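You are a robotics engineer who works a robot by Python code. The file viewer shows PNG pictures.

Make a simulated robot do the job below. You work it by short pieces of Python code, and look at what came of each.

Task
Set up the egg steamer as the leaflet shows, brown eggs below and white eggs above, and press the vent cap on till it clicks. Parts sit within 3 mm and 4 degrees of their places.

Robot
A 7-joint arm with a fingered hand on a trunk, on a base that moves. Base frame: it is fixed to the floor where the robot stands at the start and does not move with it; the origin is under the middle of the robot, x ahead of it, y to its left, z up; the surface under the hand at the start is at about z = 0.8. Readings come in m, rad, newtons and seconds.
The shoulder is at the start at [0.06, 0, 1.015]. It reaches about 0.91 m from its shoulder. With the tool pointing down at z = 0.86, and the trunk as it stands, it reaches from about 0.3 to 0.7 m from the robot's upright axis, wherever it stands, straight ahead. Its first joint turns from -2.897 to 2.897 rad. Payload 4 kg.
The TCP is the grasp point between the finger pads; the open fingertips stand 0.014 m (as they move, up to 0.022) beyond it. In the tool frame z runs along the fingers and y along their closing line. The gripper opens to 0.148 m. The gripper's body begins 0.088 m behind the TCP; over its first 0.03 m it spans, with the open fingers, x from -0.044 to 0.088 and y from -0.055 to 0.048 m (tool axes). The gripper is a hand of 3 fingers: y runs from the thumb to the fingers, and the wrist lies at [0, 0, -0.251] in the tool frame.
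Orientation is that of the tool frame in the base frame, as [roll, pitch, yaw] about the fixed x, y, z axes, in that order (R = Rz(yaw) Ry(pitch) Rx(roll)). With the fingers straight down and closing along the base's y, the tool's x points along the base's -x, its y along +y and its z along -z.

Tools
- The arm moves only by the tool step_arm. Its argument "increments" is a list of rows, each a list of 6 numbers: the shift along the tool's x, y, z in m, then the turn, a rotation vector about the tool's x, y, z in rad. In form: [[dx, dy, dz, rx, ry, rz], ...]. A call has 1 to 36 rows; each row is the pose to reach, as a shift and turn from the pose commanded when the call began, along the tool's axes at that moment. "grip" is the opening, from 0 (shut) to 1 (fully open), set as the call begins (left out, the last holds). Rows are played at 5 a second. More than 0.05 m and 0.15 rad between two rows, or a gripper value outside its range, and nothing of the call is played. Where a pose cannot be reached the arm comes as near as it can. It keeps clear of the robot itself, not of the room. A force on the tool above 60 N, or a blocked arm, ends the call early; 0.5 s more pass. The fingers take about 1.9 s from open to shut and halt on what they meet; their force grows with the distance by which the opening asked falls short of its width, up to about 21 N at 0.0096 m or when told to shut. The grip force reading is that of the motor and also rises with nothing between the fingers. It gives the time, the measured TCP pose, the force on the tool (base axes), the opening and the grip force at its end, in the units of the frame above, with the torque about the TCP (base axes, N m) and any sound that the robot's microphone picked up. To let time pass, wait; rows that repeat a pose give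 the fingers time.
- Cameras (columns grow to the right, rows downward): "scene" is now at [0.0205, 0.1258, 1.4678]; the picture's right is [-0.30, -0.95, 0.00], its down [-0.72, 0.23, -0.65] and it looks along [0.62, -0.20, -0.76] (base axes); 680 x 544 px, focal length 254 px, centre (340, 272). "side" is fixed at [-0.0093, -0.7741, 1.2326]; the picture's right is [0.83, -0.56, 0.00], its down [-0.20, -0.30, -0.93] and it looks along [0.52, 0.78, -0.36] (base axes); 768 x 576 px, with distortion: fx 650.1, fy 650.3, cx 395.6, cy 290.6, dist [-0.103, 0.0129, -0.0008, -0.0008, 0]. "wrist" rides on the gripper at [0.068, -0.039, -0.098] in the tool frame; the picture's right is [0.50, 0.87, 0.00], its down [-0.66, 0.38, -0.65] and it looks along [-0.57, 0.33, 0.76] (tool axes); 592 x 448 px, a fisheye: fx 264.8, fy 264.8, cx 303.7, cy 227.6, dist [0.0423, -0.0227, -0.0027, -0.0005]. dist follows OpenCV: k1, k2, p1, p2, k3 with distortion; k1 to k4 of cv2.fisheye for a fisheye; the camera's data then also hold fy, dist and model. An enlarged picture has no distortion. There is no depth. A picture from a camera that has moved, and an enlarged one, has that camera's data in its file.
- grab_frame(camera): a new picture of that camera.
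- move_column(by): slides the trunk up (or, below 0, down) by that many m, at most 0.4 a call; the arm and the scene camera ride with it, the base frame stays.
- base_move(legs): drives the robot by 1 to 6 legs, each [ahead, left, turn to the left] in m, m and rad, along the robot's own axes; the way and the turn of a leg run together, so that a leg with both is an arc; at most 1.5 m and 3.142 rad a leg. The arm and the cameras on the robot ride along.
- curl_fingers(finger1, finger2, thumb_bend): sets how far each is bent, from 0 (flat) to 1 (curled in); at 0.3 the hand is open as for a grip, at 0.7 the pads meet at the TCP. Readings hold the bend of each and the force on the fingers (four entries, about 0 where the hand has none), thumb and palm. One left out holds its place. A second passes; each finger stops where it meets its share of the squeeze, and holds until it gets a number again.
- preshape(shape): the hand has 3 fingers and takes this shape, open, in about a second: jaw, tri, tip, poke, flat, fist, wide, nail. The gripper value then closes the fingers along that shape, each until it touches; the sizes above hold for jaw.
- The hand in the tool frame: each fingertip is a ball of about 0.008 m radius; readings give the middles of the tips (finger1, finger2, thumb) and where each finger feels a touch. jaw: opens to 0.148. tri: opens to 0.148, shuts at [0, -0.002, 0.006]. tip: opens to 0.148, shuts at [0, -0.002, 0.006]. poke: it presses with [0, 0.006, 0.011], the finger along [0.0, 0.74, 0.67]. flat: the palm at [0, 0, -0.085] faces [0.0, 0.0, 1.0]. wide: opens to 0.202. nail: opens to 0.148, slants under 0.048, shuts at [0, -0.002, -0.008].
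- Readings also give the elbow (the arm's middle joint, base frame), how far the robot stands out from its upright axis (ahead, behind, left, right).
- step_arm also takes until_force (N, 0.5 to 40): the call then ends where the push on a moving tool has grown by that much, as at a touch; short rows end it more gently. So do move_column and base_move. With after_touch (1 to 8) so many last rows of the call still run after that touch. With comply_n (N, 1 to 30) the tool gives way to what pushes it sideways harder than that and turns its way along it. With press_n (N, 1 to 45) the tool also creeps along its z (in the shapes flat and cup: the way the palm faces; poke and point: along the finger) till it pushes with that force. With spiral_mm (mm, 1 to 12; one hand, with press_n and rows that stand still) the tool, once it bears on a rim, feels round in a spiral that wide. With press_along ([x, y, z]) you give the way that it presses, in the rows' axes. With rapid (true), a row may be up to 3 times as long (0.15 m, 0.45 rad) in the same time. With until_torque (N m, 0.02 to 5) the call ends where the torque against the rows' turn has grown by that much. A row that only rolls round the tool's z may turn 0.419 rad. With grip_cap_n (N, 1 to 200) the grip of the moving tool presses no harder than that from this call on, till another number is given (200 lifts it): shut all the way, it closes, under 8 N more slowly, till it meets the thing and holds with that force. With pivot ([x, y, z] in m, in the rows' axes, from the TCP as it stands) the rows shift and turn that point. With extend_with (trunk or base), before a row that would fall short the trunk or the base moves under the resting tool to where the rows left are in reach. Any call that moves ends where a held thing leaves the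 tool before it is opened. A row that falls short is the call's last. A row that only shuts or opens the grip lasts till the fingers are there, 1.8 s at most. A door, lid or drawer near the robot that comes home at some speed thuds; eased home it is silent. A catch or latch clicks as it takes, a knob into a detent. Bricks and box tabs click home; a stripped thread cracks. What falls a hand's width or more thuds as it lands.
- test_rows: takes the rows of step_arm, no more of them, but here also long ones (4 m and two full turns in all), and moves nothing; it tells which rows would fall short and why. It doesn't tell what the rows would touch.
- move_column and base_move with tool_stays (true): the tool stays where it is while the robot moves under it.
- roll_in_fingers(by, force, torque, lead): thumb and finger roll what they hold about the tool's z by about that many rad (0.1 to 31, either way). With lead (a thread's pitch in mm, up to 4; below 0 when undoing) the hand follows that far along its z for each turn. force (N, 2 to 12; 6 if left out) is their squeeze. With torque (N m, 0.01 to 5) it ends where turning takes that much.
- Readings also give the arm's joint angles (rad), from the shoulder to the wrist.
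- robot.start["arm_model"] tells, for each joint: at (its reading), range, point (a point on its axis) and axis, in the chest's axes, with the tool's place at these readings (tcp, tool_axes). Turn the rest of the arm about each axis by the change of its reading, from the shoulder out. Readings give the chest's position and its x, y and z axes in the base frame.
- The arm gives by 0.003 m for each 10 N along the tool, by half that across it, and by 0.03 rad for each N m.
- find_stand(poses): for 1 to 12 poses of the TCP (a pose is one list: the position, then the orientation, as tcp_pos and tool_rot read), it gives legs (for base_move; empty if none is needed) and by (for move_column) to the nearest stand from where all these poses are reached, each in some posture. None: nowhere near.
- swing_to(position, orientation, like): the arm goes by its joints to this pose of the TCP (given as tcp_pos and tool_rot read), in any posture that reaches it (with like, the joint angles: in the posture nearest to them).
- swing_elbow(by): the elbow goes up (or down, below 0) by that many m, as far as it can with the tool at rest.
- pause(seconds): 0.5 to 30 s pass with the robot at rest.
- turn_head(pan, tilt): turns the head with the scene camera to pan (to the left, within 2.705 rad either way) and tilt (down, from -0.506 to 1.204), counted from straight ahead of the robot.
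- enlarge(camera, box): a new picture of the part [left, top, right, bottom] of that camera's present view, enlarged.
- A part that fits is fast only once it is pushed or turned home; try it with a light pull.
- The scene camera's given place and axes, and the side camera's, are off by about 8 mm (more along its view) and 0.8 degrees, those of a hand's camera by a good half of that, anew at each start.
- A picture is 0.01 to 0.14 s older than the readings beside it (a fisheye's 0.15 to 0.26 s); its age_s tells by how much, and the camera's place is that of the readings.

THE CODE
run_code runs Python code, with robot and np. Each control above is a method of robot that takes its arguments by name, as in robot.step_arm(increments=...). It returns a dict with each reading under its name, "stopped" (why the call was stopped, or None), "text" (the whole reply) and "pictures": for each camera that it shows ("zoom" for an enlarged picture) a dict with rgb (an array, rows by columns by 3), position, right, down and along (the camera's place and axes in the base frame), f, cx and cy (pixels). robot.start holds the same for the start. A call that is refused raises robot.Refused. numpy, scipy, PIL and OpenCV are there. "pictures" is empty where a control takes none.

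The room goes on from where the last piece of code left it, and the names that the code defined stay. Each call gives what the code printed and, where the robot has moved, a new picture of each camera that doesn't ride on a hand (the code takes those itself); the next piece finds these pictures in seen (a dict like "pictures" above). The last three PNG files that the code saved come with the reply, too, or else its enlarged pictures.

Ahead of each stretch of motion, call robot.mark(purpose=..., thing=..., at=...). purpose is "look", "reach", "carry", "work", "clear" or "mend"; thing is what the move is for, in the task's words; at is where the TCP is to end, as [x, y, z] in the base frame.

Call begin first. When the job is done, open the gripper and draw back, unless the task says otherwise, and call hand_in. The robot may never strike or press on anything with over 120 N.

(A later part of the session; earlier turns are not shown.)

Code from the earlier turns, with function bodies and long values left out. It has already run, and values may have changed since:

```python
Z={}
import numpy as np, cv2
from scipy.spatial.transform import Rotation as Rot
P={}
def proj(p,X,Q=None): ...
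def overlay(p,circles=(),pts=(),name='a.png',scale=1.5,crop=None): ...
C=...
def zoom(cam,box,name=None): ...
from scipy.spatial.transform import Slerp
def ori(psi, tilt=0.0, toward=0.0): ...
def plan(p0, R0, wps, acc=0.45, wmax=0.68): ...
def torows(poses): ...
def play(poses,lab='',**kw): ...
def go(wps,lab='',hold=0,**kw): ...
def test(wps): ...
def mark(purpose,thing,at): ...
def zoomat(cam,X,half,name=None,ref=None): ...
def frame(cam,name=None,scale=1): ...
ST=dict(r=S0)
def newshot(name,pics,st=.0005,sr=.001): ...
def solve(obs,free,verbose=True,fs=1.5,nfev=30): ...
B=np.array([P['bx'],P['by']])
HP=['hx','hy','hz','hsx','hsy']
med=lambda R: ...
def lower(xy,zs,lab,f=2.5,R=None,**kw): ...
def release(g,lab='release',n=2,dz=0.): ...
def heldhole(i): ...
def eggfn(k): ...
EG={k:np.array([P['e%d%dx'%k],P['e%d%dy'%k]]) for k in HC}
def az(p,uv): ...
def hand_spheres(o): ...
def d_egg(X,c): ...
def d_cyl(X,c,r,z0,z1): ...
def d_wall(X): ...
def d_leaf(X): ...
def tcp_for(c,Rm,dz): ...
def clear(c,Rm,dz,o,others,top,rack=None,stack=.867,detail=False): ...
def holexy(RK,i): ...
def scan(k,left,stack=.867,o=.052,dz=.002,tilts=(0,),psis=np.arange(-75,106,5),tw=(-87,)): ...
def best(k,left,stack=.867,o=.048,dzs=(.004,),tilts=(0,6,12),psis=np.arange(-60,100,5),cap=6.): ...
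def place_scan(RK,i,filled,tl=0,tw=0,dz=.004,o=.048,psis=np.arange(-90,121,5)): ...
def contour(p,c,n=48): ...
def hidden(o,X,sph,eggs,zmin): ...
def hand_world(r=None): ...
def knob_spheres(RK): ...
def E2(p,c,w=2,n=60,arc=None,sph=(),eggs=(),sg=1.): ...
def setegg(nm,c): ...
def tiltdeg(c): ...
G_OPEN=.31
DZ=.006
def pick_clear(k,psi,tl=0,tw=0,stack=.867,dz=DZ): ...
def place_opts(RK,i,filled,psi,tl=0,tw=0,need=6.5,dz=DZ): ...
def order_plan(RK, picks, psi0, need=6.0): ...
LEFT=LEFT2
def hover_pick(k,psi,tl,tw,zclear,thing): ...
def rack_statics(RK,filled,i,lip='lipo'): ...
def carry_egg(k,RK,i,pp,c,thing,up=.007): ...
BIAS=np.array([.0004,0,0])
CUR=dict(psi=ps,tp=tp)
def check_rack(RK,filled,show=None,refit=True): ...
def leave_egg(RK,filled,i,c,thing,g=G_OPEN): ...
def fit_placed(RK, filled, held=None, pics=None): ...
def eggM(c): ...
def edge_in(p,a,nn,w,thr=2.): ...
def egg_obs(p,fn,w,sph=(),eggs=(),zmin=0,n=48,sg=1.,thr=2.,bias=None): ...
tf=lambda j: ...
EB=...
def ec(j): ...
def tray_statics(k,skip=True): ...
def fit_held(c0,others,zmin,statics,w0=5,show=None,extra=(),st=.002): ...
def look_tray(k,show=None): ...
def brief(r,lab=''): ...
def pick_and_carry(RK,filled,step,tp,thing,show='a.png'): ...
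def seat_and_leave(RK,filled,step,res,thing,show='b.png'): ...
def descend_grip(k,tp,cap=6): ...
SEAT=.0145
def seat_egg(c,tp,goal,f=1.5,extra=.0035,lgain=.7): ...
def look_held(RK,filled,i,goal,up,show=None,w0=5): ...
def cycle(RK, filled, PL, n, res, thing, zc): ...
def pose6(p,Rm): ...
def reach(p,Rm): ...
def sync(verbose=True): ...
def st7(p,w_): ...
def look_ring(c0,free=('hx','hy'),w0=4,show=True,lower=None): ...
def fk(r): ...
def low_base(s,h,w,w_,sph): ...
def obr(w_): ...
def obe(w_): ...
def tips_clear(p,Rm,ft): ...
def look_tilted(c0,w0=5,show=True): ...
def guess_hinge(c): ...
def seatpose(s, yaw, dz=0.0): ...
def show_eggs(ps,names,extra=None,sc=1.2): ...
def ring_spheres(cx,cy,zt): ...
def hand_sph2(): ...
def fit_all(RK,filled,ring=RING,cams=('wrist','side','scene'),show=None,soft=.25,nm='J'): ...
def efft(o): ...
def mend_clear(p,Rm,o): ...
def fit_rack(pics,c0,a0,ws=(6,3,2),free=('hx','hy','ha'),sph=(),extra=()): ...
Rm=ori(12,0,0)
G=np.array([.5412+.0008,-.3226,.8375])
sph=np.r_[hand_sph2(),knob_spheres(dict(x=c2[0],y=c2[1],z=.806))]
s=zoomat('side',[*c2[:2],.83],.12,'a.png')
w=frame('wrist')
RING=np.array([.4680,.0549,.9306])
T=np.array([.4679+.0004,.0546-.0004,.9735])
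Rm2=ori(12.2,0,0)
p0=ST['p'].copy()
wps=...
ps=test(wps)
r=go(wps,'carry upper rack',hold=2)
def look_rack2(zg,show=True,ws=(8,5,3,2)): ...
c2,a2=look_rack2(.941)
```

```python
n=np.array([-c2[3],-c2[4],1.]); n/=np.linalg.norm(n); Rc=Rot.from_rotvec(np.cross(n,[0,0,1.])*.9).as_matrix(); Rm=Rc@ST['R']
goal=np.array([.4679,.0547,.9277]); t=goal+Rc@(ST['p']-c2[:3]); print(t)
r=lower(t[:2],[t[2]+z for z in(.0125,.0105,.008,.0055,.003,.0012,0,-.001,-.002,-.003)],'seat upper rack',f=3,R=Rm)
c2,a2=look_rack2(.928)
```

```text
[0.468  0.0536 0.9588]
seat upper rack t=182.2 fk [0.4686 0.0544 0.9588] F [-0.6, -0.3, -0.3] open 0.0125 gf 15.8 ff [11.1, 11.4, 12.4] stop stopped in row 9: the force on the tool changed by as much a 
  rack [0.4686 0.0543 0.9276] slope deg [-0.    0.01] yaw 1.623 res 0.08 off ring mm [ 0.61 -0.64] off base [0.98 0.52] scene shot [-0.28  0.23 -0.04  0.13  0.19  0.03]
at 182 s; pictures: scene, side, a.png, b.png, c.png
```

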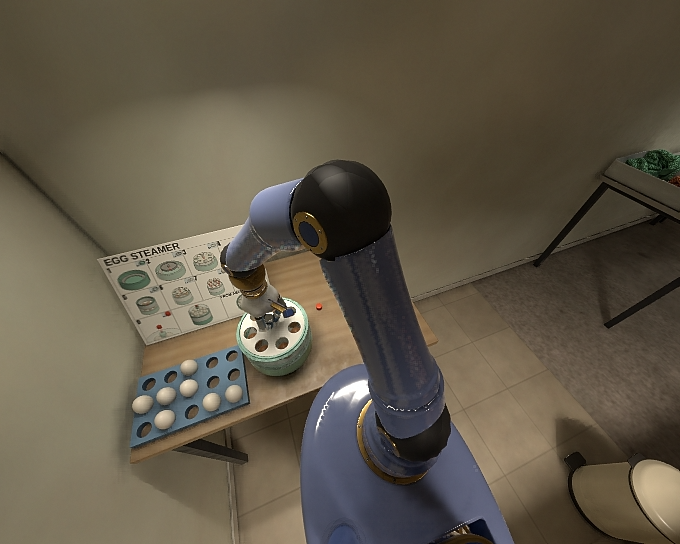

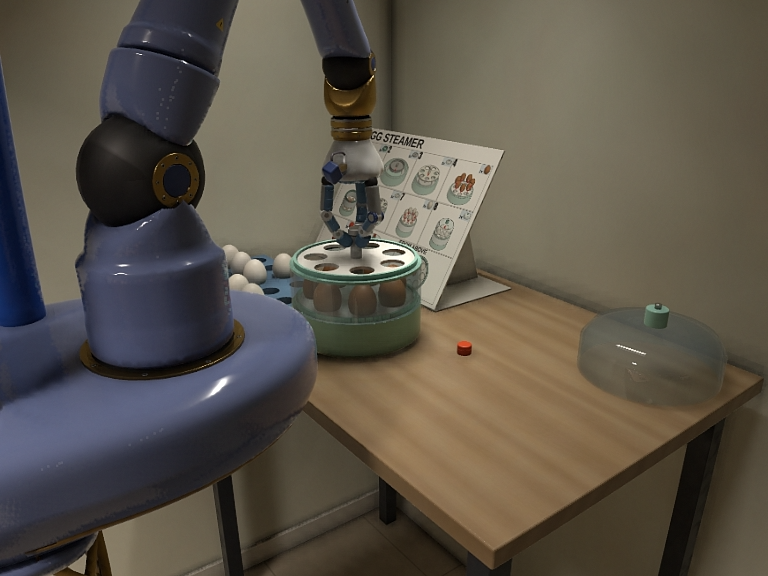

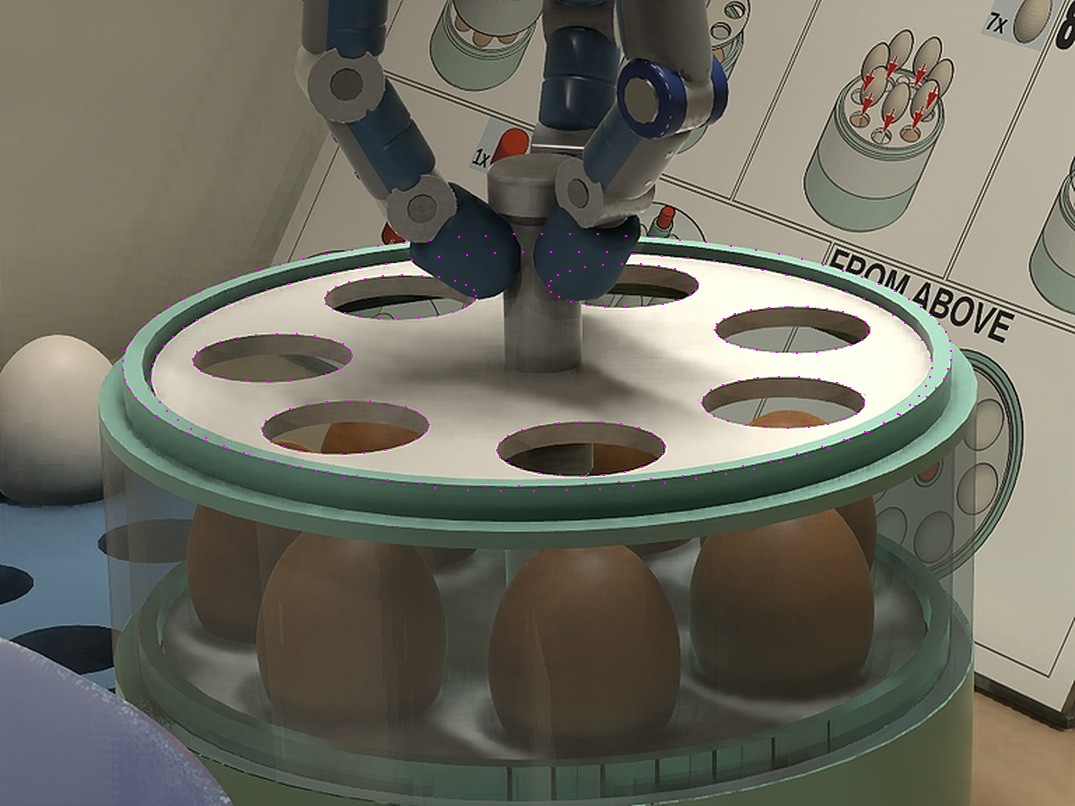

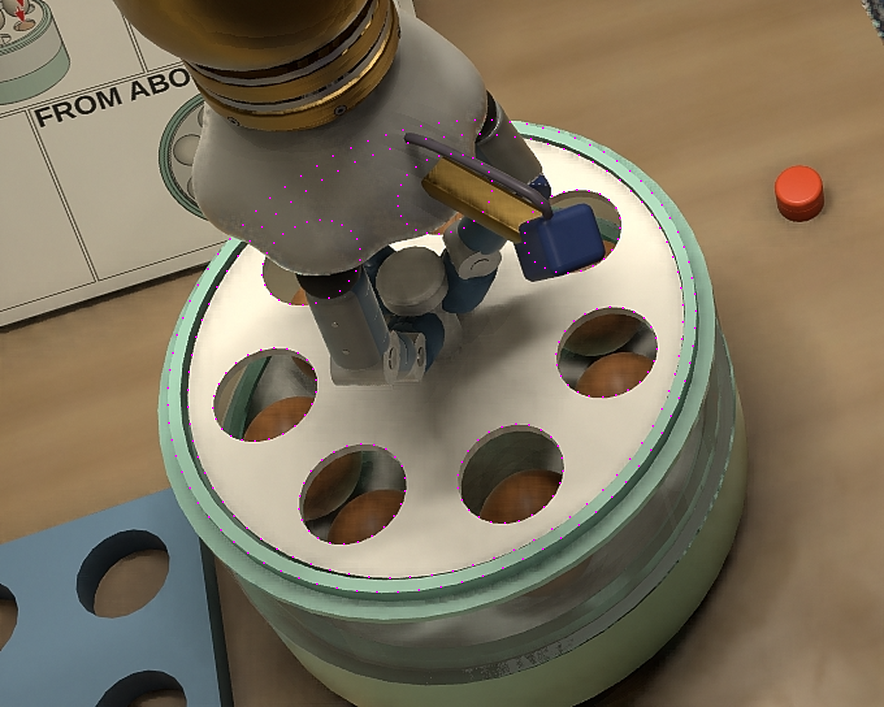

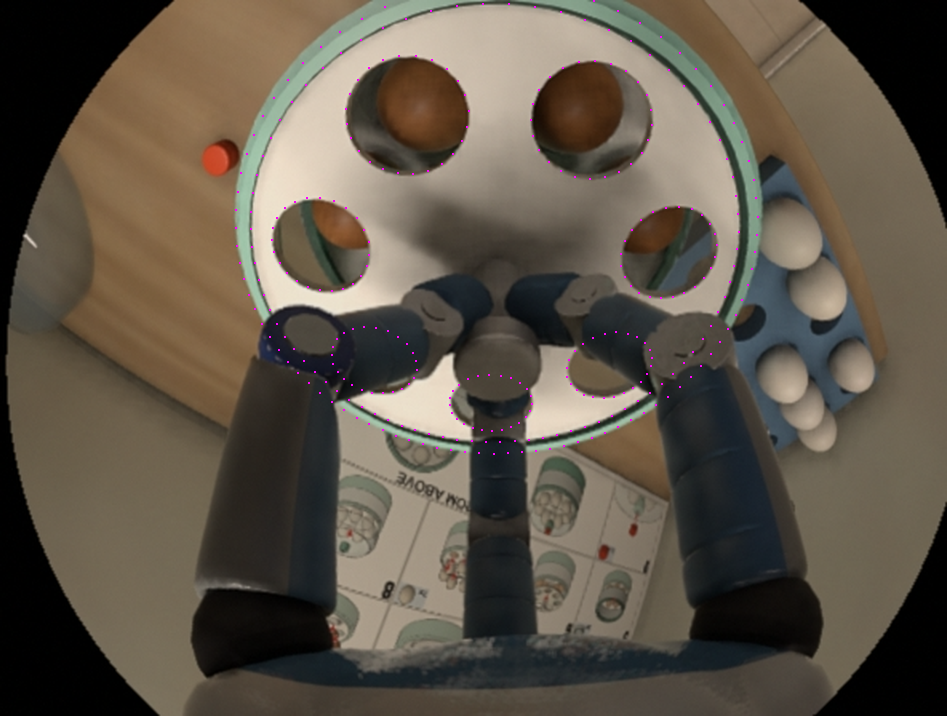

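```python
RACK2=dict(x=c2[0],y=c2[1],z=c2[2],a=a2,lx=RING[0],ly=RING[1]); FILL2={}
import itertools,functools
psis=np.arange(-40,101,4)
@functools.lru_cache(None)
def pk(k,nb,tl,tw):
    oth=[np.array([*EG[j],.836]) for j in nb]
    return np.array([clear([*EG[k],.836],ori(ps,tl,tw),DZ,.0475,oth,.821,stack=.931)*1000 for ps in psis])
def nbs(k,left): return tuple(sorted(j for j in left if j!=k and np.linalg.norm(EG[j]-EG[k])<.09))
np.set_printoptions(linewidth=220)
print('psi     ',' '.join('%3d'%p for p in psis))
for k in sorted(LEFT): print(k,'  ',' '.join('%3d'%v for v in np.minimum(pk(k,nbs(k,LEFT),0,0),30)))
for tl in(0,3,6,10):
    print((1,0),tl,' '.join('%3d'%v for v in np.minimum(pk((1,0),(),tl,-90),30)))
for i in range(7):
    for f in([],[(i+1)%7],[(i-1)%7],[(i+1)%7,(i-1)%7]):
        print(i,'%-8s'%f,' '.join('%3d'%v for _,v in place_scan(RACK2,i,f,dz=DZ,o=.045,psis=psis)))
for k in sorted(LEFT):
    for z in(.836,.93):
        R_=ori(30,0,0); x=robot.test_rows(increments=torows([(np.array([*EG[k],z]),R_)])); print(k,z,x['text'][:90].replace('\n',' '))
```

```text
psi      -40 -36 -32 -28 -24 -20 -16 -12  -8  -4   0   4   8  12  16  20  24  28  32  36  40  44  48  52  56  60  64  68  72  76  80  84  88  92  96 100
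(0, 1)     -6  -8 -10 -10 -10  -9  -8  -6  -3  -1   1   3   6   8   9   9   9  10  12  14  15  15  13  10   8   6   4   2   0   0  -2  -3  -4  -4  -4  -4
(0, 3)     10   7   5   3   1   0  -2  -3  -4  -5  -6  -6  -6  -5  -4  -3  -1   0   2   4   6   8  10  13  15  15  15  15  14  12  10   7   5   2   0  -2
(0, 4)     -6  -3  -1   0   3   6   8  10  13  15  15  15  15  14  12  10   7   5   2   0  -2  -4  -7  -9 -11 -12 -12 -11 -10  -8  -6  -3  -1   0   1   1
(1, 0)    -11 -10  -8  -6  -4  -2  -2  -3  -4  -5  -6  -6  -6  -5  -4  -3  -1  -3  -5  -7  -9 -10 -11 -12 -13 -13 -13 -13 -13 -12 -11 -10  -8  -6  -4  -2
(1, 1)     -6  -3  -1   0   1   0  -2  -3  -4  -5  -6  -6  -6  -5  -4  -6  -8 -10 -10 -10  -9  -8  -7  -9 -11 -12 -12 -11 -10  -8  -6  -3  -1   0   0  -2
(1, 2)     -7  -9 -10 -11 -10 -10  -8  -6  -3  -1   1   3   6   8  11  10   7   5   2   0  -2  -4  -7  -9 -11 -12 -12 -11 -10  -8  -6  -3  -4  -4  -4  -4
(2, 2)     13  15  15  13  11  10   9   8   9   7   5   2   0  -2  -4  -7  -9 -10 -11 -10 -10  -8  -6  -3  -1   1   3   6   8  11  13  15  15  13  11  10
(1, 0) 0 -11 -10  -8  -6  -4  -2   0   2   4   4   4   4   4   4   4   1   0  -3  -5  -7  -9 -10 -11 -12 -13 -13 -13 -13 -13 -12 -11 -10  -8  -6  -4  -2
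(1, 0) 3  -8  -7  -6  -4  -2   0   2   5   8  11  13  13  13  10   7   4   1   0  -2  -4  -6  -8  -9 -10 -10 -11 -11 -11 -10  -9  -8  -7  -6  -4  -2   0
(1, 0) 6  -6  -4  -3  -1   0   2   5   7  10  11  11  11  11  11   9   7   4   1   0  -2  -3  -5  -6  -7  -8  -8  -8  -8  -7  -7  -6  -4  -3  -1   0   2
(1, 0) 10  -2  -1   0   2   4   6   8   9   9   9   9   9   9   9   9   9   8   5   3   1   0  -1  -2  -3  -4  -4  -4  -4  -3  -3  -2  -1   0   2   4   6
0 []        11  11  11  11  10   7   4   2   0   0  -1  -1  -1   0   1   3   6   8  11  11  11  11  11  11  11  11  11  11  11  11  11  11  11  11   8   5
0 [1]       -3  -1   0   2   4   6   4   2   0   0  -1  -1  -1   0   1   3   2   0  -2  -4  -6  -8 -11 -12 -13 -14 -13 -11  -9  -7  -5  -3   0   1   4   5
0 [6]      -10  -7  -5  -3  -1   1   3   2   0   0  -1  -1  -1   0   1   3   6   5   3   1   0  -2  -4  -5  -6  -7  -8  -8  -8  -7  -6  -5  -3  -1   0   2
0 [1, 6]   -10  -7  -5  -3  -1   1   3   2   0   0  -1  -1  -1   0   1   3   2   0  -2  -4  -6  -8 -11 -12 -13 -14 -13 -11  -9  -7  -6  -5  -3  -1   0   2
1 []         7  10  11  11  11  11  11  11  11  11  11  11  11  11  11  11  11   9   6   4   2   0  -1  -1  -1  -1   0   1   3   6   9  11  11  11  11  11
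1 [2]        0  -1  -3  -4  -6  -7  -8  -8  -8  -8  -7  -6  -4  -3  -1   0   2   4   6   4   2   0  -1  -1  -1  -1   0   1   3   2   0  -2  -5  -7  -9 -11
1 [0]        5   2   0  -2  -4  -6  -8 -11 -12 -13 -14 -13 -11  -9  -7  -5  -3   0   1   4   2   0  -1  -1  -1  -1   0   1   3   6   5   3   1   0  -2  -4
1 [2, 0]     0  -1  -3  -4  -6  -7  -8 -11 -12 -13 -14 -13 -11  -9  -7  -5  -3   0   1   4   2   0  -1  -1  -1  -1   0   1   3   2   0  -2  -5  -7  -9 -11
2 []         7   4   1  -1  -4  -6  -7  -7  -6  -4  -1   1   4   7  11  11  11  11  11  11  11  11  11  11  11  11  11  11  11  11   9   6   4   1   0  -1
2 [3]        4   4   1  -1  -4  -6  -7  -7  -6  -4  -1   1   2   0  -1  -3  -4  -6  -7  -8  -8  -8  -8  -7  -6  -4  -2   0   1   3   5   6   4   1   0  -1
2 [1]        0   2   1  -1  -4  -6  -7  -7  -6  -4  -1   1   4   4   2   0  -2  -5  -7  -9 -11 -13 -13 -13 -13 -11  -9  -7  -5  -2   0   2   4   1   0  -1
2 [3, 1]     0   2   1  -1  -4  -6  -7  -7  -6  -4  -1   1   2   0  -1  -3  -4  -6  -7  -9 -11 -13 -13 -13 -13 -11  -9  -7  -5  -2   0   2   4   1   0  -1
3 []        11  11  11  11  11  11  11  11  11  11  11  11  10   7   3   0  -2  -4  -6  -7  -7  -5  -3  -1   1   4   8  11  11  11  11  11  11  11  11  11
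3 [4]       -9 -11 -13 -14 -13 -12 -10  -8  -6  -4  -2   0   2   5   3   0  -2  -4  -6  -7  -7  -5  -3  -1   1   2   0  -1  -3  -5  -6  -7  -8  -8  -8  -7
3 [2]       -5  -7  -9 -11 -13 -13 -13 -12 -11  -9  -7  -4  -2   0   2   0  -2  -4  -6  -7  -7  -5  -3  -1   1   4   4   1   0  -3  -5  -7  -9 -11 -13 -13
3 [4, 2]    -9 -11 -13 -14 -13 -13 -13 -12 -11  -9  -7  -4  -2   0   2   0  -2  -4  -6  -7  -7  -5  -3  -1   1   2   0  -1  -3  -5  -6  -7  -9 -11 -13 -13
4 []        -4  -6  -7  -6  -5  -3   0   2   5   8  11  11  11  11  11  11  11  11  11  11  11  11  11  11  11   9   6   3   0  -2  -4  -6  -7  -6  -5  -3
4 [5]       -4  -6  -7  -6  -5  -3   0   2   1  -1  -3  -6  -8 -10 -12 -13 -14 -13 -12 -10  -8  -6  -4  -1   0   3   5   3   0  -2  -4  -6  -7  -6  -5  -3
4 [3]       -4  -6  -7  -6  -5  -3   0   2   5   4   1  -1  -3  -5  -7  -9 -11 -13 -14 -13 -12 -10  -8  -6  -4  -2   0   2   0  -2  -4  -6  -7  -6  -5  -3
4 [5, 3]    -4  -6  -7  -6  -5  -3   0   2   1  -1  -3  -6  -8 -10 -12 -13 -14 -13 -14 -13 -12 -10  -8  -6  -4  -2   0   2   0  -2  -4  -6  -7  -6  -5  -3
5 []        11  11  11  11  11  11  11  11   9   6   2   0  -2  -5  -6  -7  -6  -5  -3   0   2   5   9  11  11  11  11  11  11  11  11  11  11  11  11  11
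5 [6]      -13 -12 -10  -8  -6  -3  -1   1   3   5   2   0  -2  -5  -6  -7  -6  -5  -3   0   2   0  -1  -4  -6  -8 -10 -12 -13 -14 -13 -12 -10  -8  -6  -3
5 [4]       -8  -8  -8  -7  -6  -5  -4  -2   0   1   2   0  -2  -5  -6  -7  -6  -5  -3   0   2   5   3   1  -1  -3  -6  -8 -10 -12 -13 -14 -13 -12 -10  -8
5 [6, 4]   -13 -12 -10  -8  -6  -5  -4  -2   0   1   2   0  -2  -5  -6  -7  -6  -5  -3   0   2   0  -1  -4  -6  -8 -10 -12 -13 -14 -13 -14 -13 -12 -10  -8
6 []         0   1   3   5   8  11  11  11  11  11  11  11  11  11  11  11  11  11  11  11  11   8   5   2   0  -3  -5  -6  -7  -6  -5  -2   0   3   6   9
6 [0]        0   1   3   2   0  -2  -4  -6  -8 -10 -12 -13 -14 -13 -12 -10  -7  -5  -3  -1   1   3   5   2   0  -3  -5  -6  -7  -6  -5  -2   0   2   0  -2
6 [5]        0   1   3   5   5   3   1   0  -2  -3  -5  -6  -7  -8  -8  -8  -7  -6  -5  -3  -2   0   1   2   0  -3  -5  -6  -7  -6  -5  -2   0   3   5   3
6 [0, 5]     0   1   3   2   0  -2  -4  -6  -8 -10 -12 -13 -14 -13 -12 -10  -7  -6  -5  -3  -2   0   1   2   0  -3  -5  -6  -7  -6  -5  -2   0   2   0  -2
(0, 1) 0.836 every row is in reach fingertips at the last pose, as now bent (base frame): [[0.328, 0.36
(0, 1) 0.93 every row is in reach fingertips at the last pose, as now bent (base frame): [[0.328, 0.36
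(0, 3) 0.836 every row is in reach fingertips at the last pose, as now bent (base frame): [[0.335, 0.25
(0, 3) 0.93 every row is in reach fingertips at the last pose, as now bent (base frame): [[0.335, 0.25
(0, 4) 0.836 every row is in reach fingertips at the last pose, as now bent (base frame): [[0.338, 0.19
(0, 4) 0.93 every row is in reach fingertips at the last pose, as now bent (base frame): [[0.338, 0.19
(1, 0) 0.836 every row is in reach fingertips at the last pose, as now bent (base frame): [[0.384, 0.43
(1, 0) 0.93 every row is in reach fingertips at the last pose, as now bent (base frame): [[0.384, 0.43
(1, 1) 0.836 every row is in reach fingertips at the last pose, as now bent (base frame): [[0.388, 0.37
(1, 1) 0.93 every row is in reach fingertips at the last pose, as now bent (base frame): [[0.388, 0.37
(1, 2) 0.836 every row is in reach fingertips at the last pose, as now bent (base frame): [[0.391, 0.31
(1, 2) 0.93 every row is in reach fingertips at the last pose, as now bent (base frame): [[0.391, 0.31
(2, 2) 0.836 every row is in reach fingertips at the last pose, as now bent (base frame): [[0.451, 0.31
(2, 2) 0.93 every row is in reach fingertips at the last pose, as now bent (base frame): [[0.451, 0.31
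at 182 s; pictures: scene, side
```

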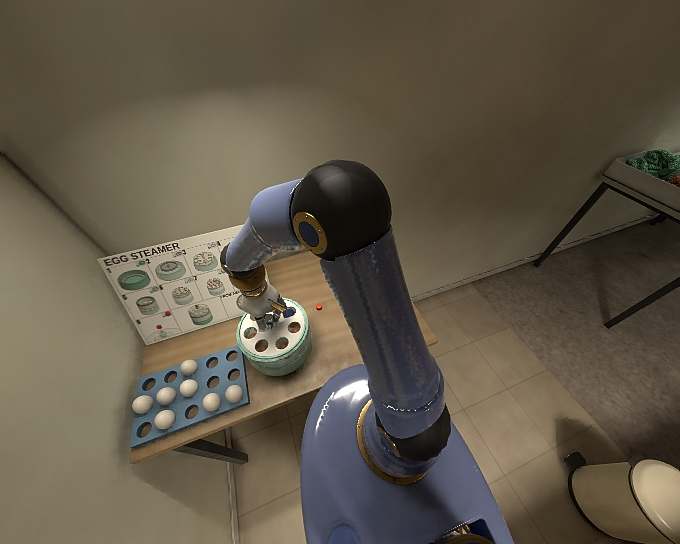

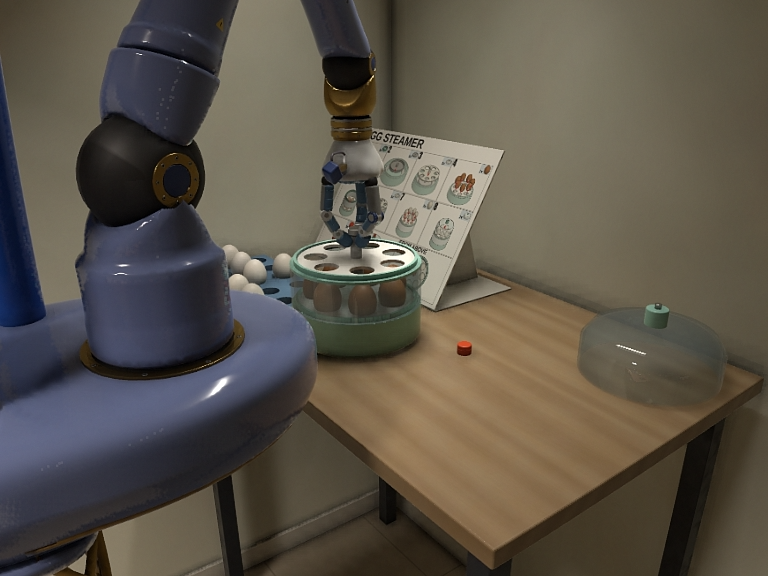

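```python
psis=np.arange(-36,97,2); pk.cache_clear()
@functools.lru_cache(None)
def pl(i,nb,tl,rel): return np.array([v for _,v in place_scan(RACK2,i,list(nb),tl,rel,dz=DZ,o=.045,psis=psis)])
Dm=np.abs(psis[:,None]-psis[None]).astype(float); Dm=Dm*.5+np.maximum(Dm-45,0)*1.5
ALL=frozenset(LEFT)
states={(ALL,()):(Dm[np.argmin(abs(psis-12))].copy(),[[] for _ in psis])}
for n in range(7):
    new={}
    for (left,fl),(cost,paths) in states.items():
        hs=range(7) if not fl else sorted({(j+d)%7 for j in fl for d in(1,6)}-set(fl))
        for k in left:
            if k==(1,0) and (1,1) in left: continue
            tl,tw=(3,-90) if k==(1,0) else (0,0)
            v=pk(k,nbs(k,left),tl,tw)
            if v.max()<8.5: continue
            M=(cost[:,None]+Dm) if n else np.tile(cost,(len(psis),1)); a=M.argmin(0); c1=M.min(0)+np.maximum(11-v,0)*8+(v<8)*500
            for i in hs:
                nb=tuple(j for j in fl if (j-i)%7 in(1,6)); u=pl(i,nb,tl,-94 if tl else 0)
                M2=c1[:,None]+Dm; b=M2.argmin(0); c2_=M2.min(0)+np.maximum(8-u,0)*14+np.maximum(4-u,0)*40+n*min(i,7-i)*1.
                key=(left-{k},tuple(sorted(fl+(i,)))); 
                if key not in new: new[key]=(np.full(len(psis),1e9),[None]*len(psis))
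                C0,P0=new[key]
                for q in np.nonzero(c2_<C0)[0]:
                    C0[q]=c2_[q]; P0[q]=paths[a[b[q]]]+[(k,int(psis[b[q]]),tl,tw,i,int(psis[q]),(round(v[b[q]],1),u[q]))]
    states=new
(C0,P0),=states.values(); PLAN2=P0[C0.argmin()]; print(C0.min())
for x in PLAN2: print(x)
import dis
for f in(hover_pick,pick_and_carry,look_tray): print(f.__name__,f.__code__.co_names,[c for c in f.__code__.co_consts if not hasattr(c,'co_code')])
```

```text
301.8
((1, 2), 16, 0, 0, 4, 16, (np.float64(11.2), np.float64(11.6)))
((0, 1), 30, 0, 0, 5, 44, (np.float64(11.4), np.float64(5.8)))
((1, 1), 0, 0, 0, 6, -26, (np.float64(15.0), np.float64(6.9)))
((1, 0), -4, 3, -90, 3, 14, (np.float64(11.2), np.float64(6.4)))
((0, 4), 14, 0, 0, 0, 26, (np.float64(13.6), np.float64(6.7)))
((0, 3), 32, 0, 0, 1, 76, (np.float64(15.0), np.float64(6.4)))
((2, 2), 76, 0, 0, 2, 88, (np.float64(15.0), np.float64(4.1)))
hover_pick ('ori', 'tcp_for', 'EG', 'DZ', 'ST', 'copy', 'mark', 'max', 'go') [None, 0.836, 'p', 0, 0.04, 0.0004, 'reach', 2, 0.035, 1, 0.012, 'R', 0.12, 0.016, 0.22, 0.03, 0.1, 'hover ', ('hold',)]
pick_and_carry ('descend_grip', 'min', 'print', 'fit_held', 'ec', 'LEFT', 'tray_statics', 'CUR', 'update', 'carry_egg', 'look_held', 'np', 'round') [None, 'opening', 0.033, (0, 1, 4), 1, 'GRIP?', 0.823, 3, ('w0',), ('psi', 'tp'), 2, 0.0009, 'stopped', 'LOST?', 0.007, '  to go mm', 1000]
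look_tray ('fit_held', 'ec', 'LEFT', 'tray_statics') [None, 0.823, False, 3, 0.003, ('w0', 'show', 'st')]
at 182 s; pictures: none, as the robot has not moved
```

```python
from matplotlib.path import Path as MPath
```

```text
Traceback (most recent call last):
  File "code116", line 1, in <module>
    from matplotlib.path import Path as MPath
ModuleNotFoundError: No module named 'matplotlib'
at 182 s; pictures: none, as the robot has not moved
```

```python
PLAN2=[(k,ps,tl,tw,i,pp,float(v[1])) for k,ps,tl,tw,i,pp,v in PLAN2]
SIDEF=frame('side')
CH=np.array([(0,0),(210,0),(210,225),(226,248),(234,272),(235,290),(250,291),(268,295),(288,303),(306,320),(317,340),(321,360),(321,576),(0,576)],np.float32)
if 'hidden0' not in globals(): hidden0=hidden
def hidden(o,X,sph,eggs,zmin):
    h=hidden0(o,X,sph,eggs,zmin)
    if o[1]<-.6 and len(X): h=h|np.array([cv2.pointPolygonTest(CH,(float(u),float(v)),False)>=0 for u,v in proj(SIDEF,X)])
    return h
def path_clear(ps,o,egg=None,k=None,i=None,skip0=0,skip1=0):
    # least clearance (mm) of hand and held egg along planned poses
    S=hand_spheres(o); out={}; pp=[(ST['p'],ST['R'])]+list(ps); fine=[]
    for (a,Ra),(b,Rb) in zip(pp[:-1],pp[1:]): fine+=[((a+b)/2,Ra),(b,Rb)]
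    for p,R_ in fine[skip0:len(fine)-skip1]:
        X=p+S[:,:3]@R_.T; r_=S[:,3]
        if egg is not None:
            e=p+R_@egg; X=np.r_[X,[e,e-[0,0,.013]]]; r_=np.r_[r_,.0214,.0158]
        D=dict(wall=d_wall(X),leaf=d_leaf(X),knob=d_cyl(X,(RACK2['x'],RACK2['y']),.012,.92,.9745))
        D['steamer']=d_cyl(X,RING,.1012,.8,.931) if egg is None or np.hypot(*(p[:2]-holexy(RACK2,i)))>.006 else np.full(len(X),1.)
        te=[d_egg(X,ec(j)) for j in LEFT if j!=k]; re=[d_egg(X,v[:3]) for j,v in FILL2.items() if j!=i]
        if te: D['tray']=np.min(te,0)
        if re: D['placed']=np.min(re,0)
        for n_,v in D.items(): out[n_]=min(out.get(n_,1e3),round(float((v-r_).min())*1000,1))
    return out
def inreach(ps):
    x=robot.test_rows(increments=torows(ps))['text']; ok=x.startswith('every row is in reach')
    if not ok: print(x[:500])
    return ok
def edge_point(a,b,rad):
    s=np.linspace(0,1,200); X=a[None,:2]+s[:,None]*(b[:2]-a[:2]); j=np.argmax(np.linalg.norm(X-RING[:2],axis=1)>rad); return X[j] if j else b[:2]
def hover_wps(k,psi,tl,tw,zclear):
    Rm=ori(psi,tl,tw); t=tcp_for([*EG[k],.836],Rm,DZ); p0=ST['p'].copy(); hv=t+[0,0,.040+tl*.0004]
    m=edge_point(p0,hv,.15); f=np.linalg.norm(m-p0[:2])/np.linalg.norm(hv[:2]-p0[:2]); Rmid=Slerp([0,1],Rot.from_matrix([ST['R'],Rm]))(f).as_matrix()
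    w=[([p0[0],p0[1],zclear+.012],ST['R'],.12,.016)]
    if np.linalg.norm(hv[:2]-m)>.06: w+=[([*m,zclear],Rmid,.22,.05),([hv[0],hv[1],hv[2]+.045],Rm,.22,.03)]
    else: w+=[([hv[0],hv[1],zclear],Rm,.22,.045)]
    return w+[(hv,Rm,.1,0)],t
def hover_pick(k,psi,tl,tw,zclear,thing,dry=False,last=None):
    w,t=hover_wps(k,psi,tl,tw,zclear); ps=plan(ST['p'],ST['R'],w); last=list(FILL2)[-1] if FILL2 else None
    D=path_clear(ps,.046,k=k,i=last); print('  path',len(ps),D)
    if dry: return
    if min(D.values())<2.5 or not inreach(ps): print('PATH?'); return dict(stopped='not started')
    mark('reach',thing,t); return go(w,'hover %s'%(k,),hold=2)
def carry_egg(k,RK,i,pp,c,thing,up=.007):
    Rp=ST['R']; p0=ST['p'].copy(); cur=CUR['psi']; Rz=Rot.from_euler('z',pp-cur,degrees=True).as_matrix(); Rm=Rz@Rp
    goal=np.array([*holexy(RK,i),RK['z']+SEAT]); off=Rz@(np.array(c[:3])-CUR['tp'])
    t=goal-off+BIAS; zt=RK['z']+.0465+.010+EB-off[2]+.003
    m=edge_point(t,p0,.145); f=np.linalg.norm(m-p0[:2])/np.linalg.norm(t[:2]-p0[:2]); Rmid=Rot.from_euler('z',(pp-cur)*f,degrees=True).as_matrix()@Rp
    if np.linalg.norm(m-p0[:2])>.07: w=[([p0[0],p0[1],.935],Rp,.13,.035),([*m,zt],Rmid,.22,.05)]
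    else: w=[([p0[0],p0[1],zt],Rp,.15,.07)]
    w+=[([t[0],t[1],zt],Rm,.22,.018),(t+[0,0,up],Rm,.085,0)]
    ps=plan(ST['p'],ST['R'],w); D=path_clear(ps,.041,egg=Rp.T@(np.array(c[:3])-CUR['tp']),k=k,i=i); print('  path',len(ps),D)
    if min(D.values())<2.5 or not inreach(ps): print('PATH?'); return dict(stopped='not started'),goal
    mark('carry',thing,t); r=go(w,'carry',hold=2); LEFT.discard(k); return r,goal
hover_pick(*PLAN2[0][:4],.996,'white egg',dry=True)
print([np.round(p[0],3).tolist() for p in plan(ST['p'],ST['R'],hover_wps(*PLAN2[0][:4],.996)[0])])
```

```text
path 13 {'wall': 122.5, 'leaf': 178.7, 'knob': 10.1, 'steamer': 16.9, 'tray': 27.7}
[[0.468, 0.054, 0.967], [0.468, 0.054, 0.988], [0.466, 0.063, 1.006], [0.457, 0.096, 1.004], [0.447, 0.136, 1.001], [0.437, 0.176, 0.997], [0.427, 0.214, 0.986], [0.418, 0.25, 0.968], [0.409, 0.285, 0.949], [0.403, 0.306, 0.931], [0.402, 0.313, 0.914], [0.401, 0.314, 0.896], [0.401, 0.314, 0.888]]
at 182 s; pictures: none, as the robot has not moved
```

```python
mark('clear','upper rack',ST['p']+[0,0,.045])
r=release(G_OPEN,n=2)
k,ps,tl,tw,i,pp,_=PLAN2[0]
r=hover_pick(k,ps,tl,tw,.996,'white egg')
c,tp=look_tray(k,'b.png'); print(np.round((c[:3]-ec(k))*1000,1),Z['q'])
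s=zoomat('side',[*RING[:2],.92],.125); h=zoomat('scene',[*RING[:2],.92],.14); shh=newshot('hl',[h],st=.0007,sr=.0007)
sph=knob_spheres(RACK2); P.update(hx=RACK2['x'],hy=RACK2['y'],hz=RACK2['z'],hsx=0.,hsy=0.,ha=RACK2['a'])
for w_ in(3,2): R=solve([E2(p,C['h9%d'%j],w_,24,sph=sph) for j in range(7) for p in(s,h)],HP+['ha']+shh,False,fs=.6)
print([round(P[k_],4) for k_ in HP+['ha']],RACK2,np.median(med(R)))
overlay(h,[C['h9%d'%j](P) for j in range(7)],name='a.png',scale=1)
```

```text
release t=183.8 fk [0.4694 0.0548 0.9593] F [-0.01, 0.0, 0.22] open 0.0453 gf 0.1 ff [0.0, 0.1, 0.1] stop  
  path 13 {'wall': 122.5, 'leaf': 178.7, 'knob': 10.1, 'steamer': 16.9, 'tray': 27.7}
hover (1, 2) t=186.9 fk [0.4024 0.3162 0.8882] F [-0.47, 0.05, -0.25] open 0.0454 gf 0.0 ff [0.0, 0.0, 0.0] stop  
  egg [0.4015 0.3143 0.8366] lean [-0.1 -0.3] n [96, 56, 17] [0.22, 0.09, 0.22] static 0.1 hand [0.402  0.3153 0.8875] cmd [0.4014 0.3141 0.888 ] egg-hand mm [ -0.5  -1.  -50.9]
[ 0.   0.1 -0.1] 0.22
[0.4682, 0.0535, 0.9279, -0.0001, -0.0001, 1.6227] {'x': np.float64(0.4686119246140746), 'y': np.float64(0.054262937462654884), 'z': np.float64(0.927624811996858), 'a': 1.6230321590060883, 'lx': np.float64(0.468), 'ly': np.float64(0.0549)} 0.06
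at 187 s; pictures: scene, side, b.png, a.png
```

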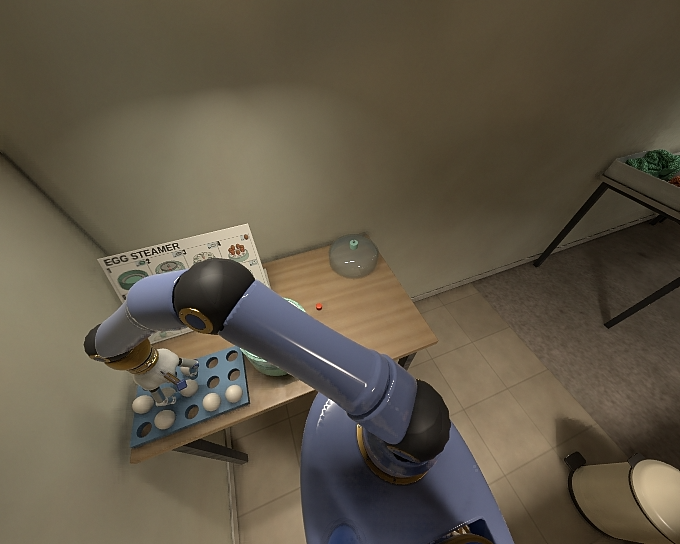

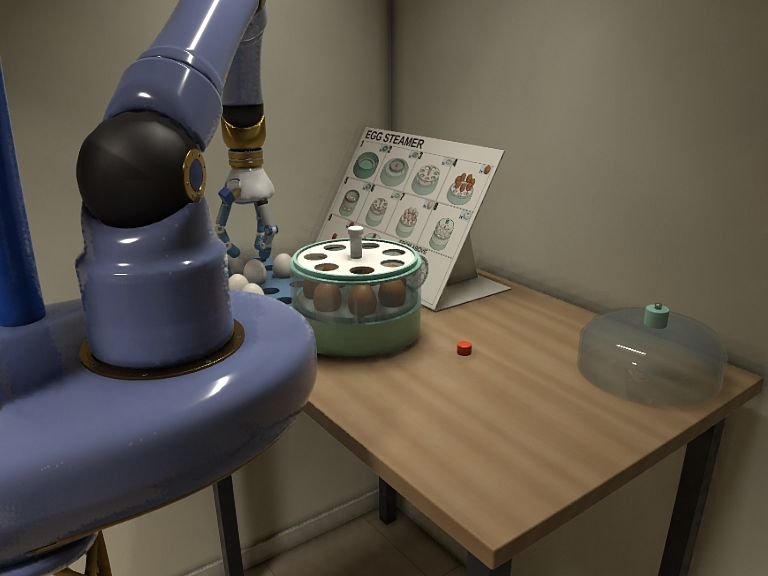

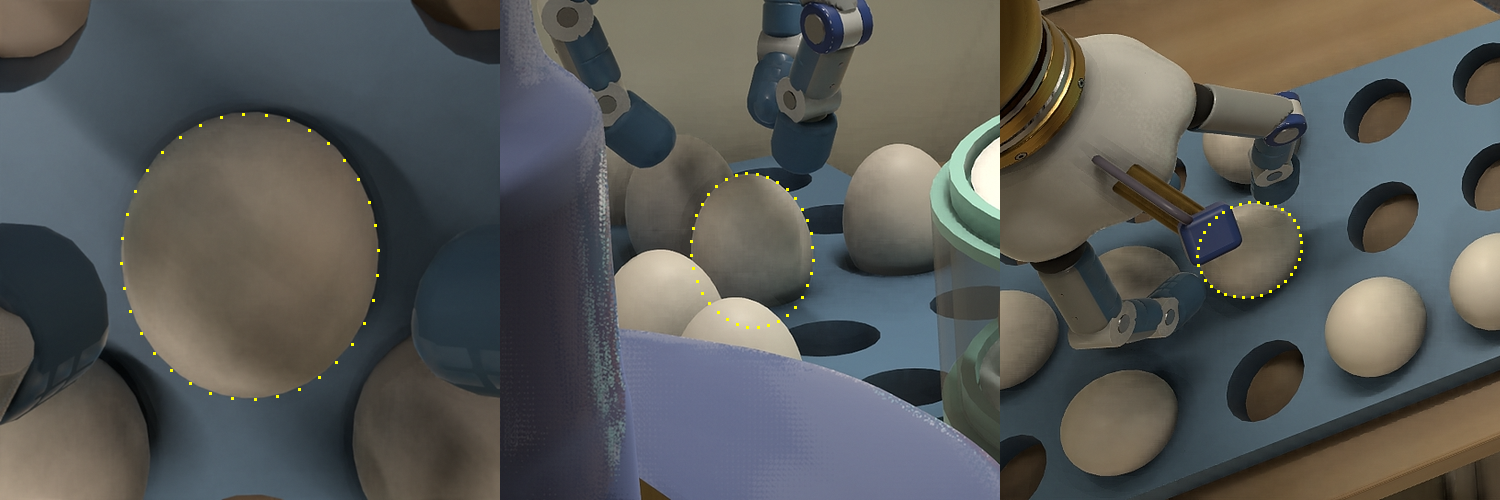

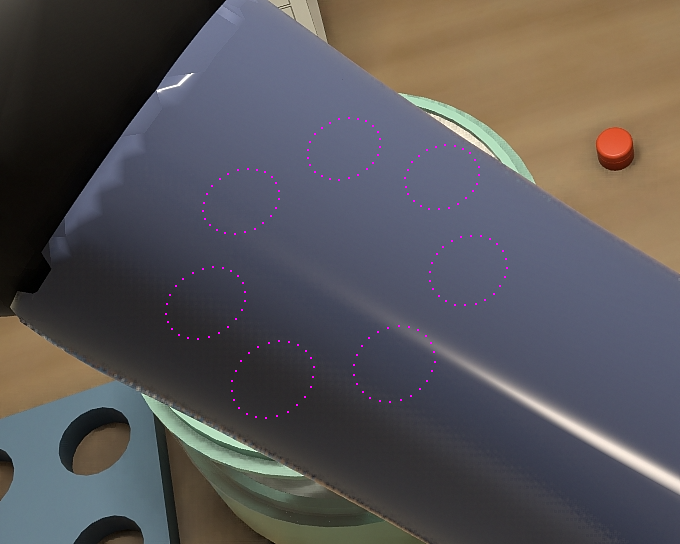

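```python
RACK2.update(x=.46855,y=.05415,z=.9277,a=1.623)
res=pick_and_carry(RACK2,FILL2,PLAN2[0],tp,'white egg',show='a.png')
```

```text
down t=188.2 fk [0.4022 0.3146 0.847 ] F [-0.2, -0.1, 0.0] open 0.0454 gf 0.1 ff [0.1, 0.0, 0.1] stop  
grip t=189.3 fk [0.4024 0.3151 0.847 ] F [0.12, -0.17, 0.25] open 0.0384 gf 5.6 ff [5.1, 5.2, 4.6] stop  
  egg [0.4015 0.3143 0.8368] lean [0.3 0.3] n [62, 29, 20] [0.16, 0.07, 0.05] static 0.2 hand [0.4018 0.3145 0.8472] cmd [0.4017 0.3139 0.848 ] egg-hand mm [ -0.3  -0.1 -10.4]
  path 17 {'wall': 122.8, 'leaf': 157.1, 'knob': 12.3, 'steamer': 52.0, 'tray': 12.2}
carry t=193.2 fk [ 0.501  -0.0001  0.9589] F [-0.22, 0.29, -0.28] open 0.0381 gf 6.1 ff [4.9, 5.0, 4.3] stop  
  egg [ 0.4991 -0.0008  0.949 ] lean [1.3 0.2] n [73, 45, 24] [0.22, 0.16, 0.2] static 0.12 hand [ 0.4992 -0.0007  0.9596] cmd [ 0.4995 -0.0009  0.9605] egg-hand mm [ -0.1  -0.1 -10.6]
  to go mm [-0.37 -0.23 -6.77]
at 193 s; pictures: scene, side, a.png
```

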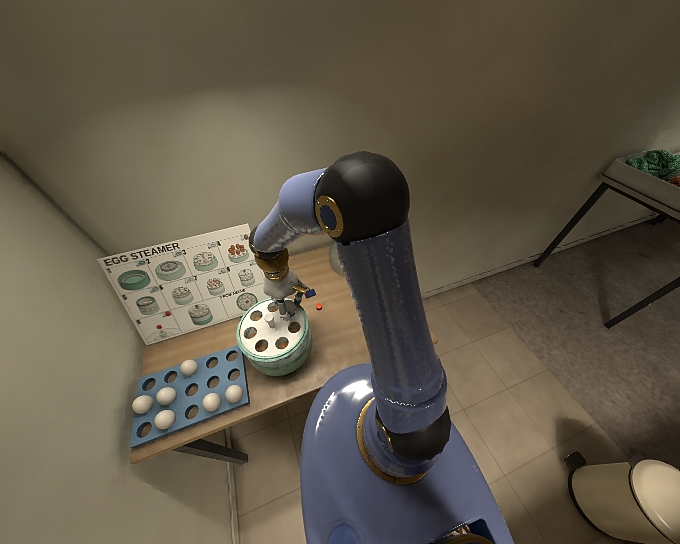

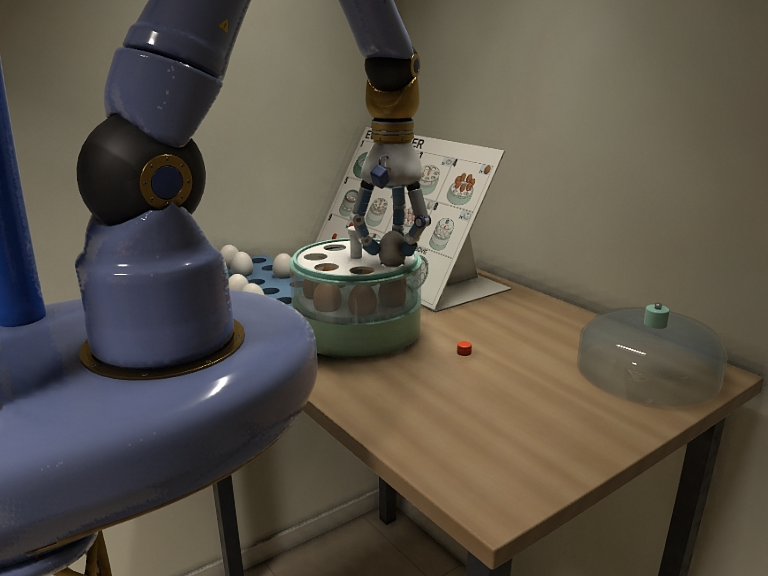

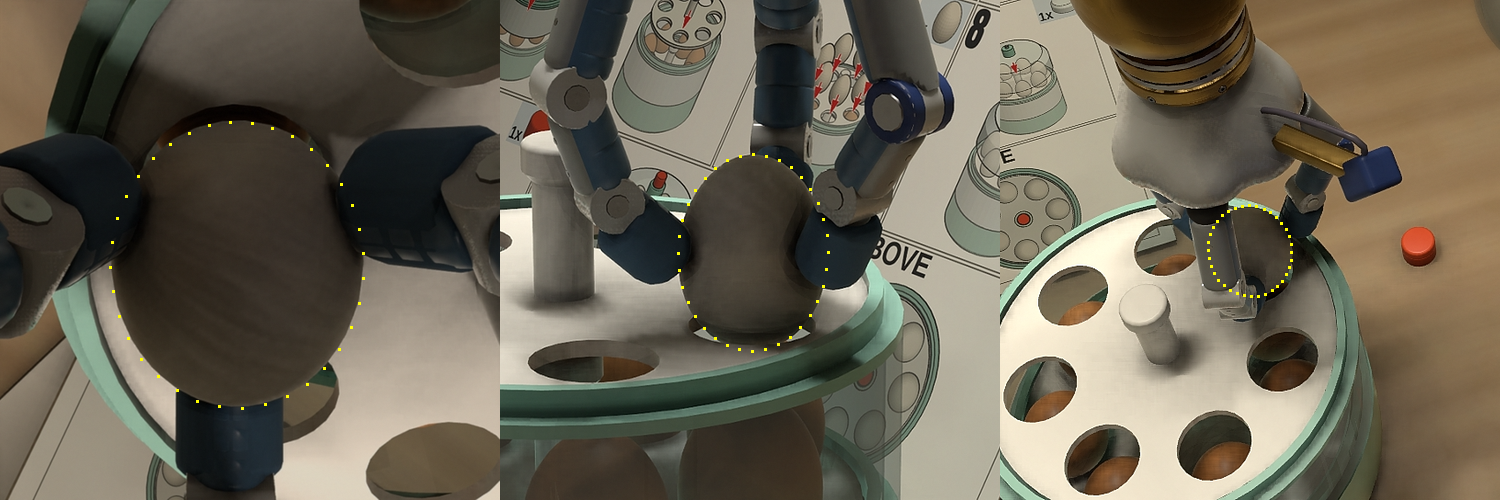

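```python
res=cycle(RACK2,FILL2,PLAN2,0,res,'white egg',.996)
```

```text
seat t=194.7 fk [ 0.4998 -0.0001  0.9528] F [0.7, -0.1, 1.1] open 0.0382 gf 6.6 ff [5.3, 5.4, 4.9] stop stopped in row 5: the force on the tool changed by as much a 
  egg [ 0.4986 -0.0008  0.9424] lean [0.9 0.1] n [58, 36, 14] [0.25, 0.2, 0.11] static 0.21 hand [ 0.4987 -0.0007  0.953 ] cmd [ 0.499  -0.001   0.9523] egg-hand mm [ -0.1  -0.1 -10.6]
  to go mm [ 0.16 -0.22 -0.22]
release t=195.8 fk [ 0.4998 -0.0001  0.9528] F [0.05, -0.17, 0.1] open 0.0455 gf 0.1 ff [0.0, 0.0, 0.0] stop  
  path 16 {'wall': 55.9, 'leaf': 154.4, 'knob': 13.1, 'steamer': 10.0, 'tray': 33.9}
hover (0, 1) t=199.5 fk [0.3386 0.3704 0.8883] F [-0.17, -0.04, 0.66] open 0.0458 gf 0.1 ff [0.1, 0.0, 0.1] stop  
  egg [0.338  0.3682 0.8373] lean [-0.1 -0.5] n [96, 0, 16] [0.2, 0.11] static 0.18 hand [0.3383 0.3707 0.8895] cmd [0.3382 0.3684 0.888 ] egg-hand mm [ -0.3  -2.5 -52.3]
down t=200.7 fk [0.339  0.3679 0.8477] F [0.4, 0.3, 0.9] open 0.0458 gf 0.1 ff [0.0, 0.1, 0.0] stop  
grip t=201.6 fk [0.3394 0.3689 0.8488] F [-0.18, 0.04, 0.41] open 0.037 gf 6.2 ff [4.6, 4.5, 3.8] stop  
  egg [0.338  0.3683 0.8369] lean [0.2 0.2] n [62, 0, 19] [0.14, 0.16] static 0.22 hand [0.3385 0.3681 0.8494] cmd [0.3385 0.3678 0.848 ] egg-hand mm [ -0.5   0.1 -12.5]
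  path 18 {'wall': 57.6, 'leaf': 132.8, 'knob': 7.6, 'steamer': 51.8, 'tray': 15.1, 'placed': 8.2}
carry t=205.8 fk [0.5316 0.045  0.9628] F [0.32, 0.32, -0.96] open 0.036 gf 6.4 ff [4.7, 4.2, 4.6] stop  
  egg [0.5296 0.0447 0.9501] lean [0.4 0.3] n [69, 36, 24] [0.26, 0.23, 0.14] static 0.2 hand [0.5304 0.0449 0.9629] cmd [0.5315 0.0434 0.9626] egg-hand mm [ -0.7  -0.2 -12.8]
  to go mm [ 0.87 -1.35 -7.86]
  hole 4 off mm [-0.2  0.2  0.9] lean [-0.1 -0.2] [44, 51, 67] [0.16, 0.51, 0.12]
at 206 s; pictures: scene, side, a.png, b.png, c.png
```

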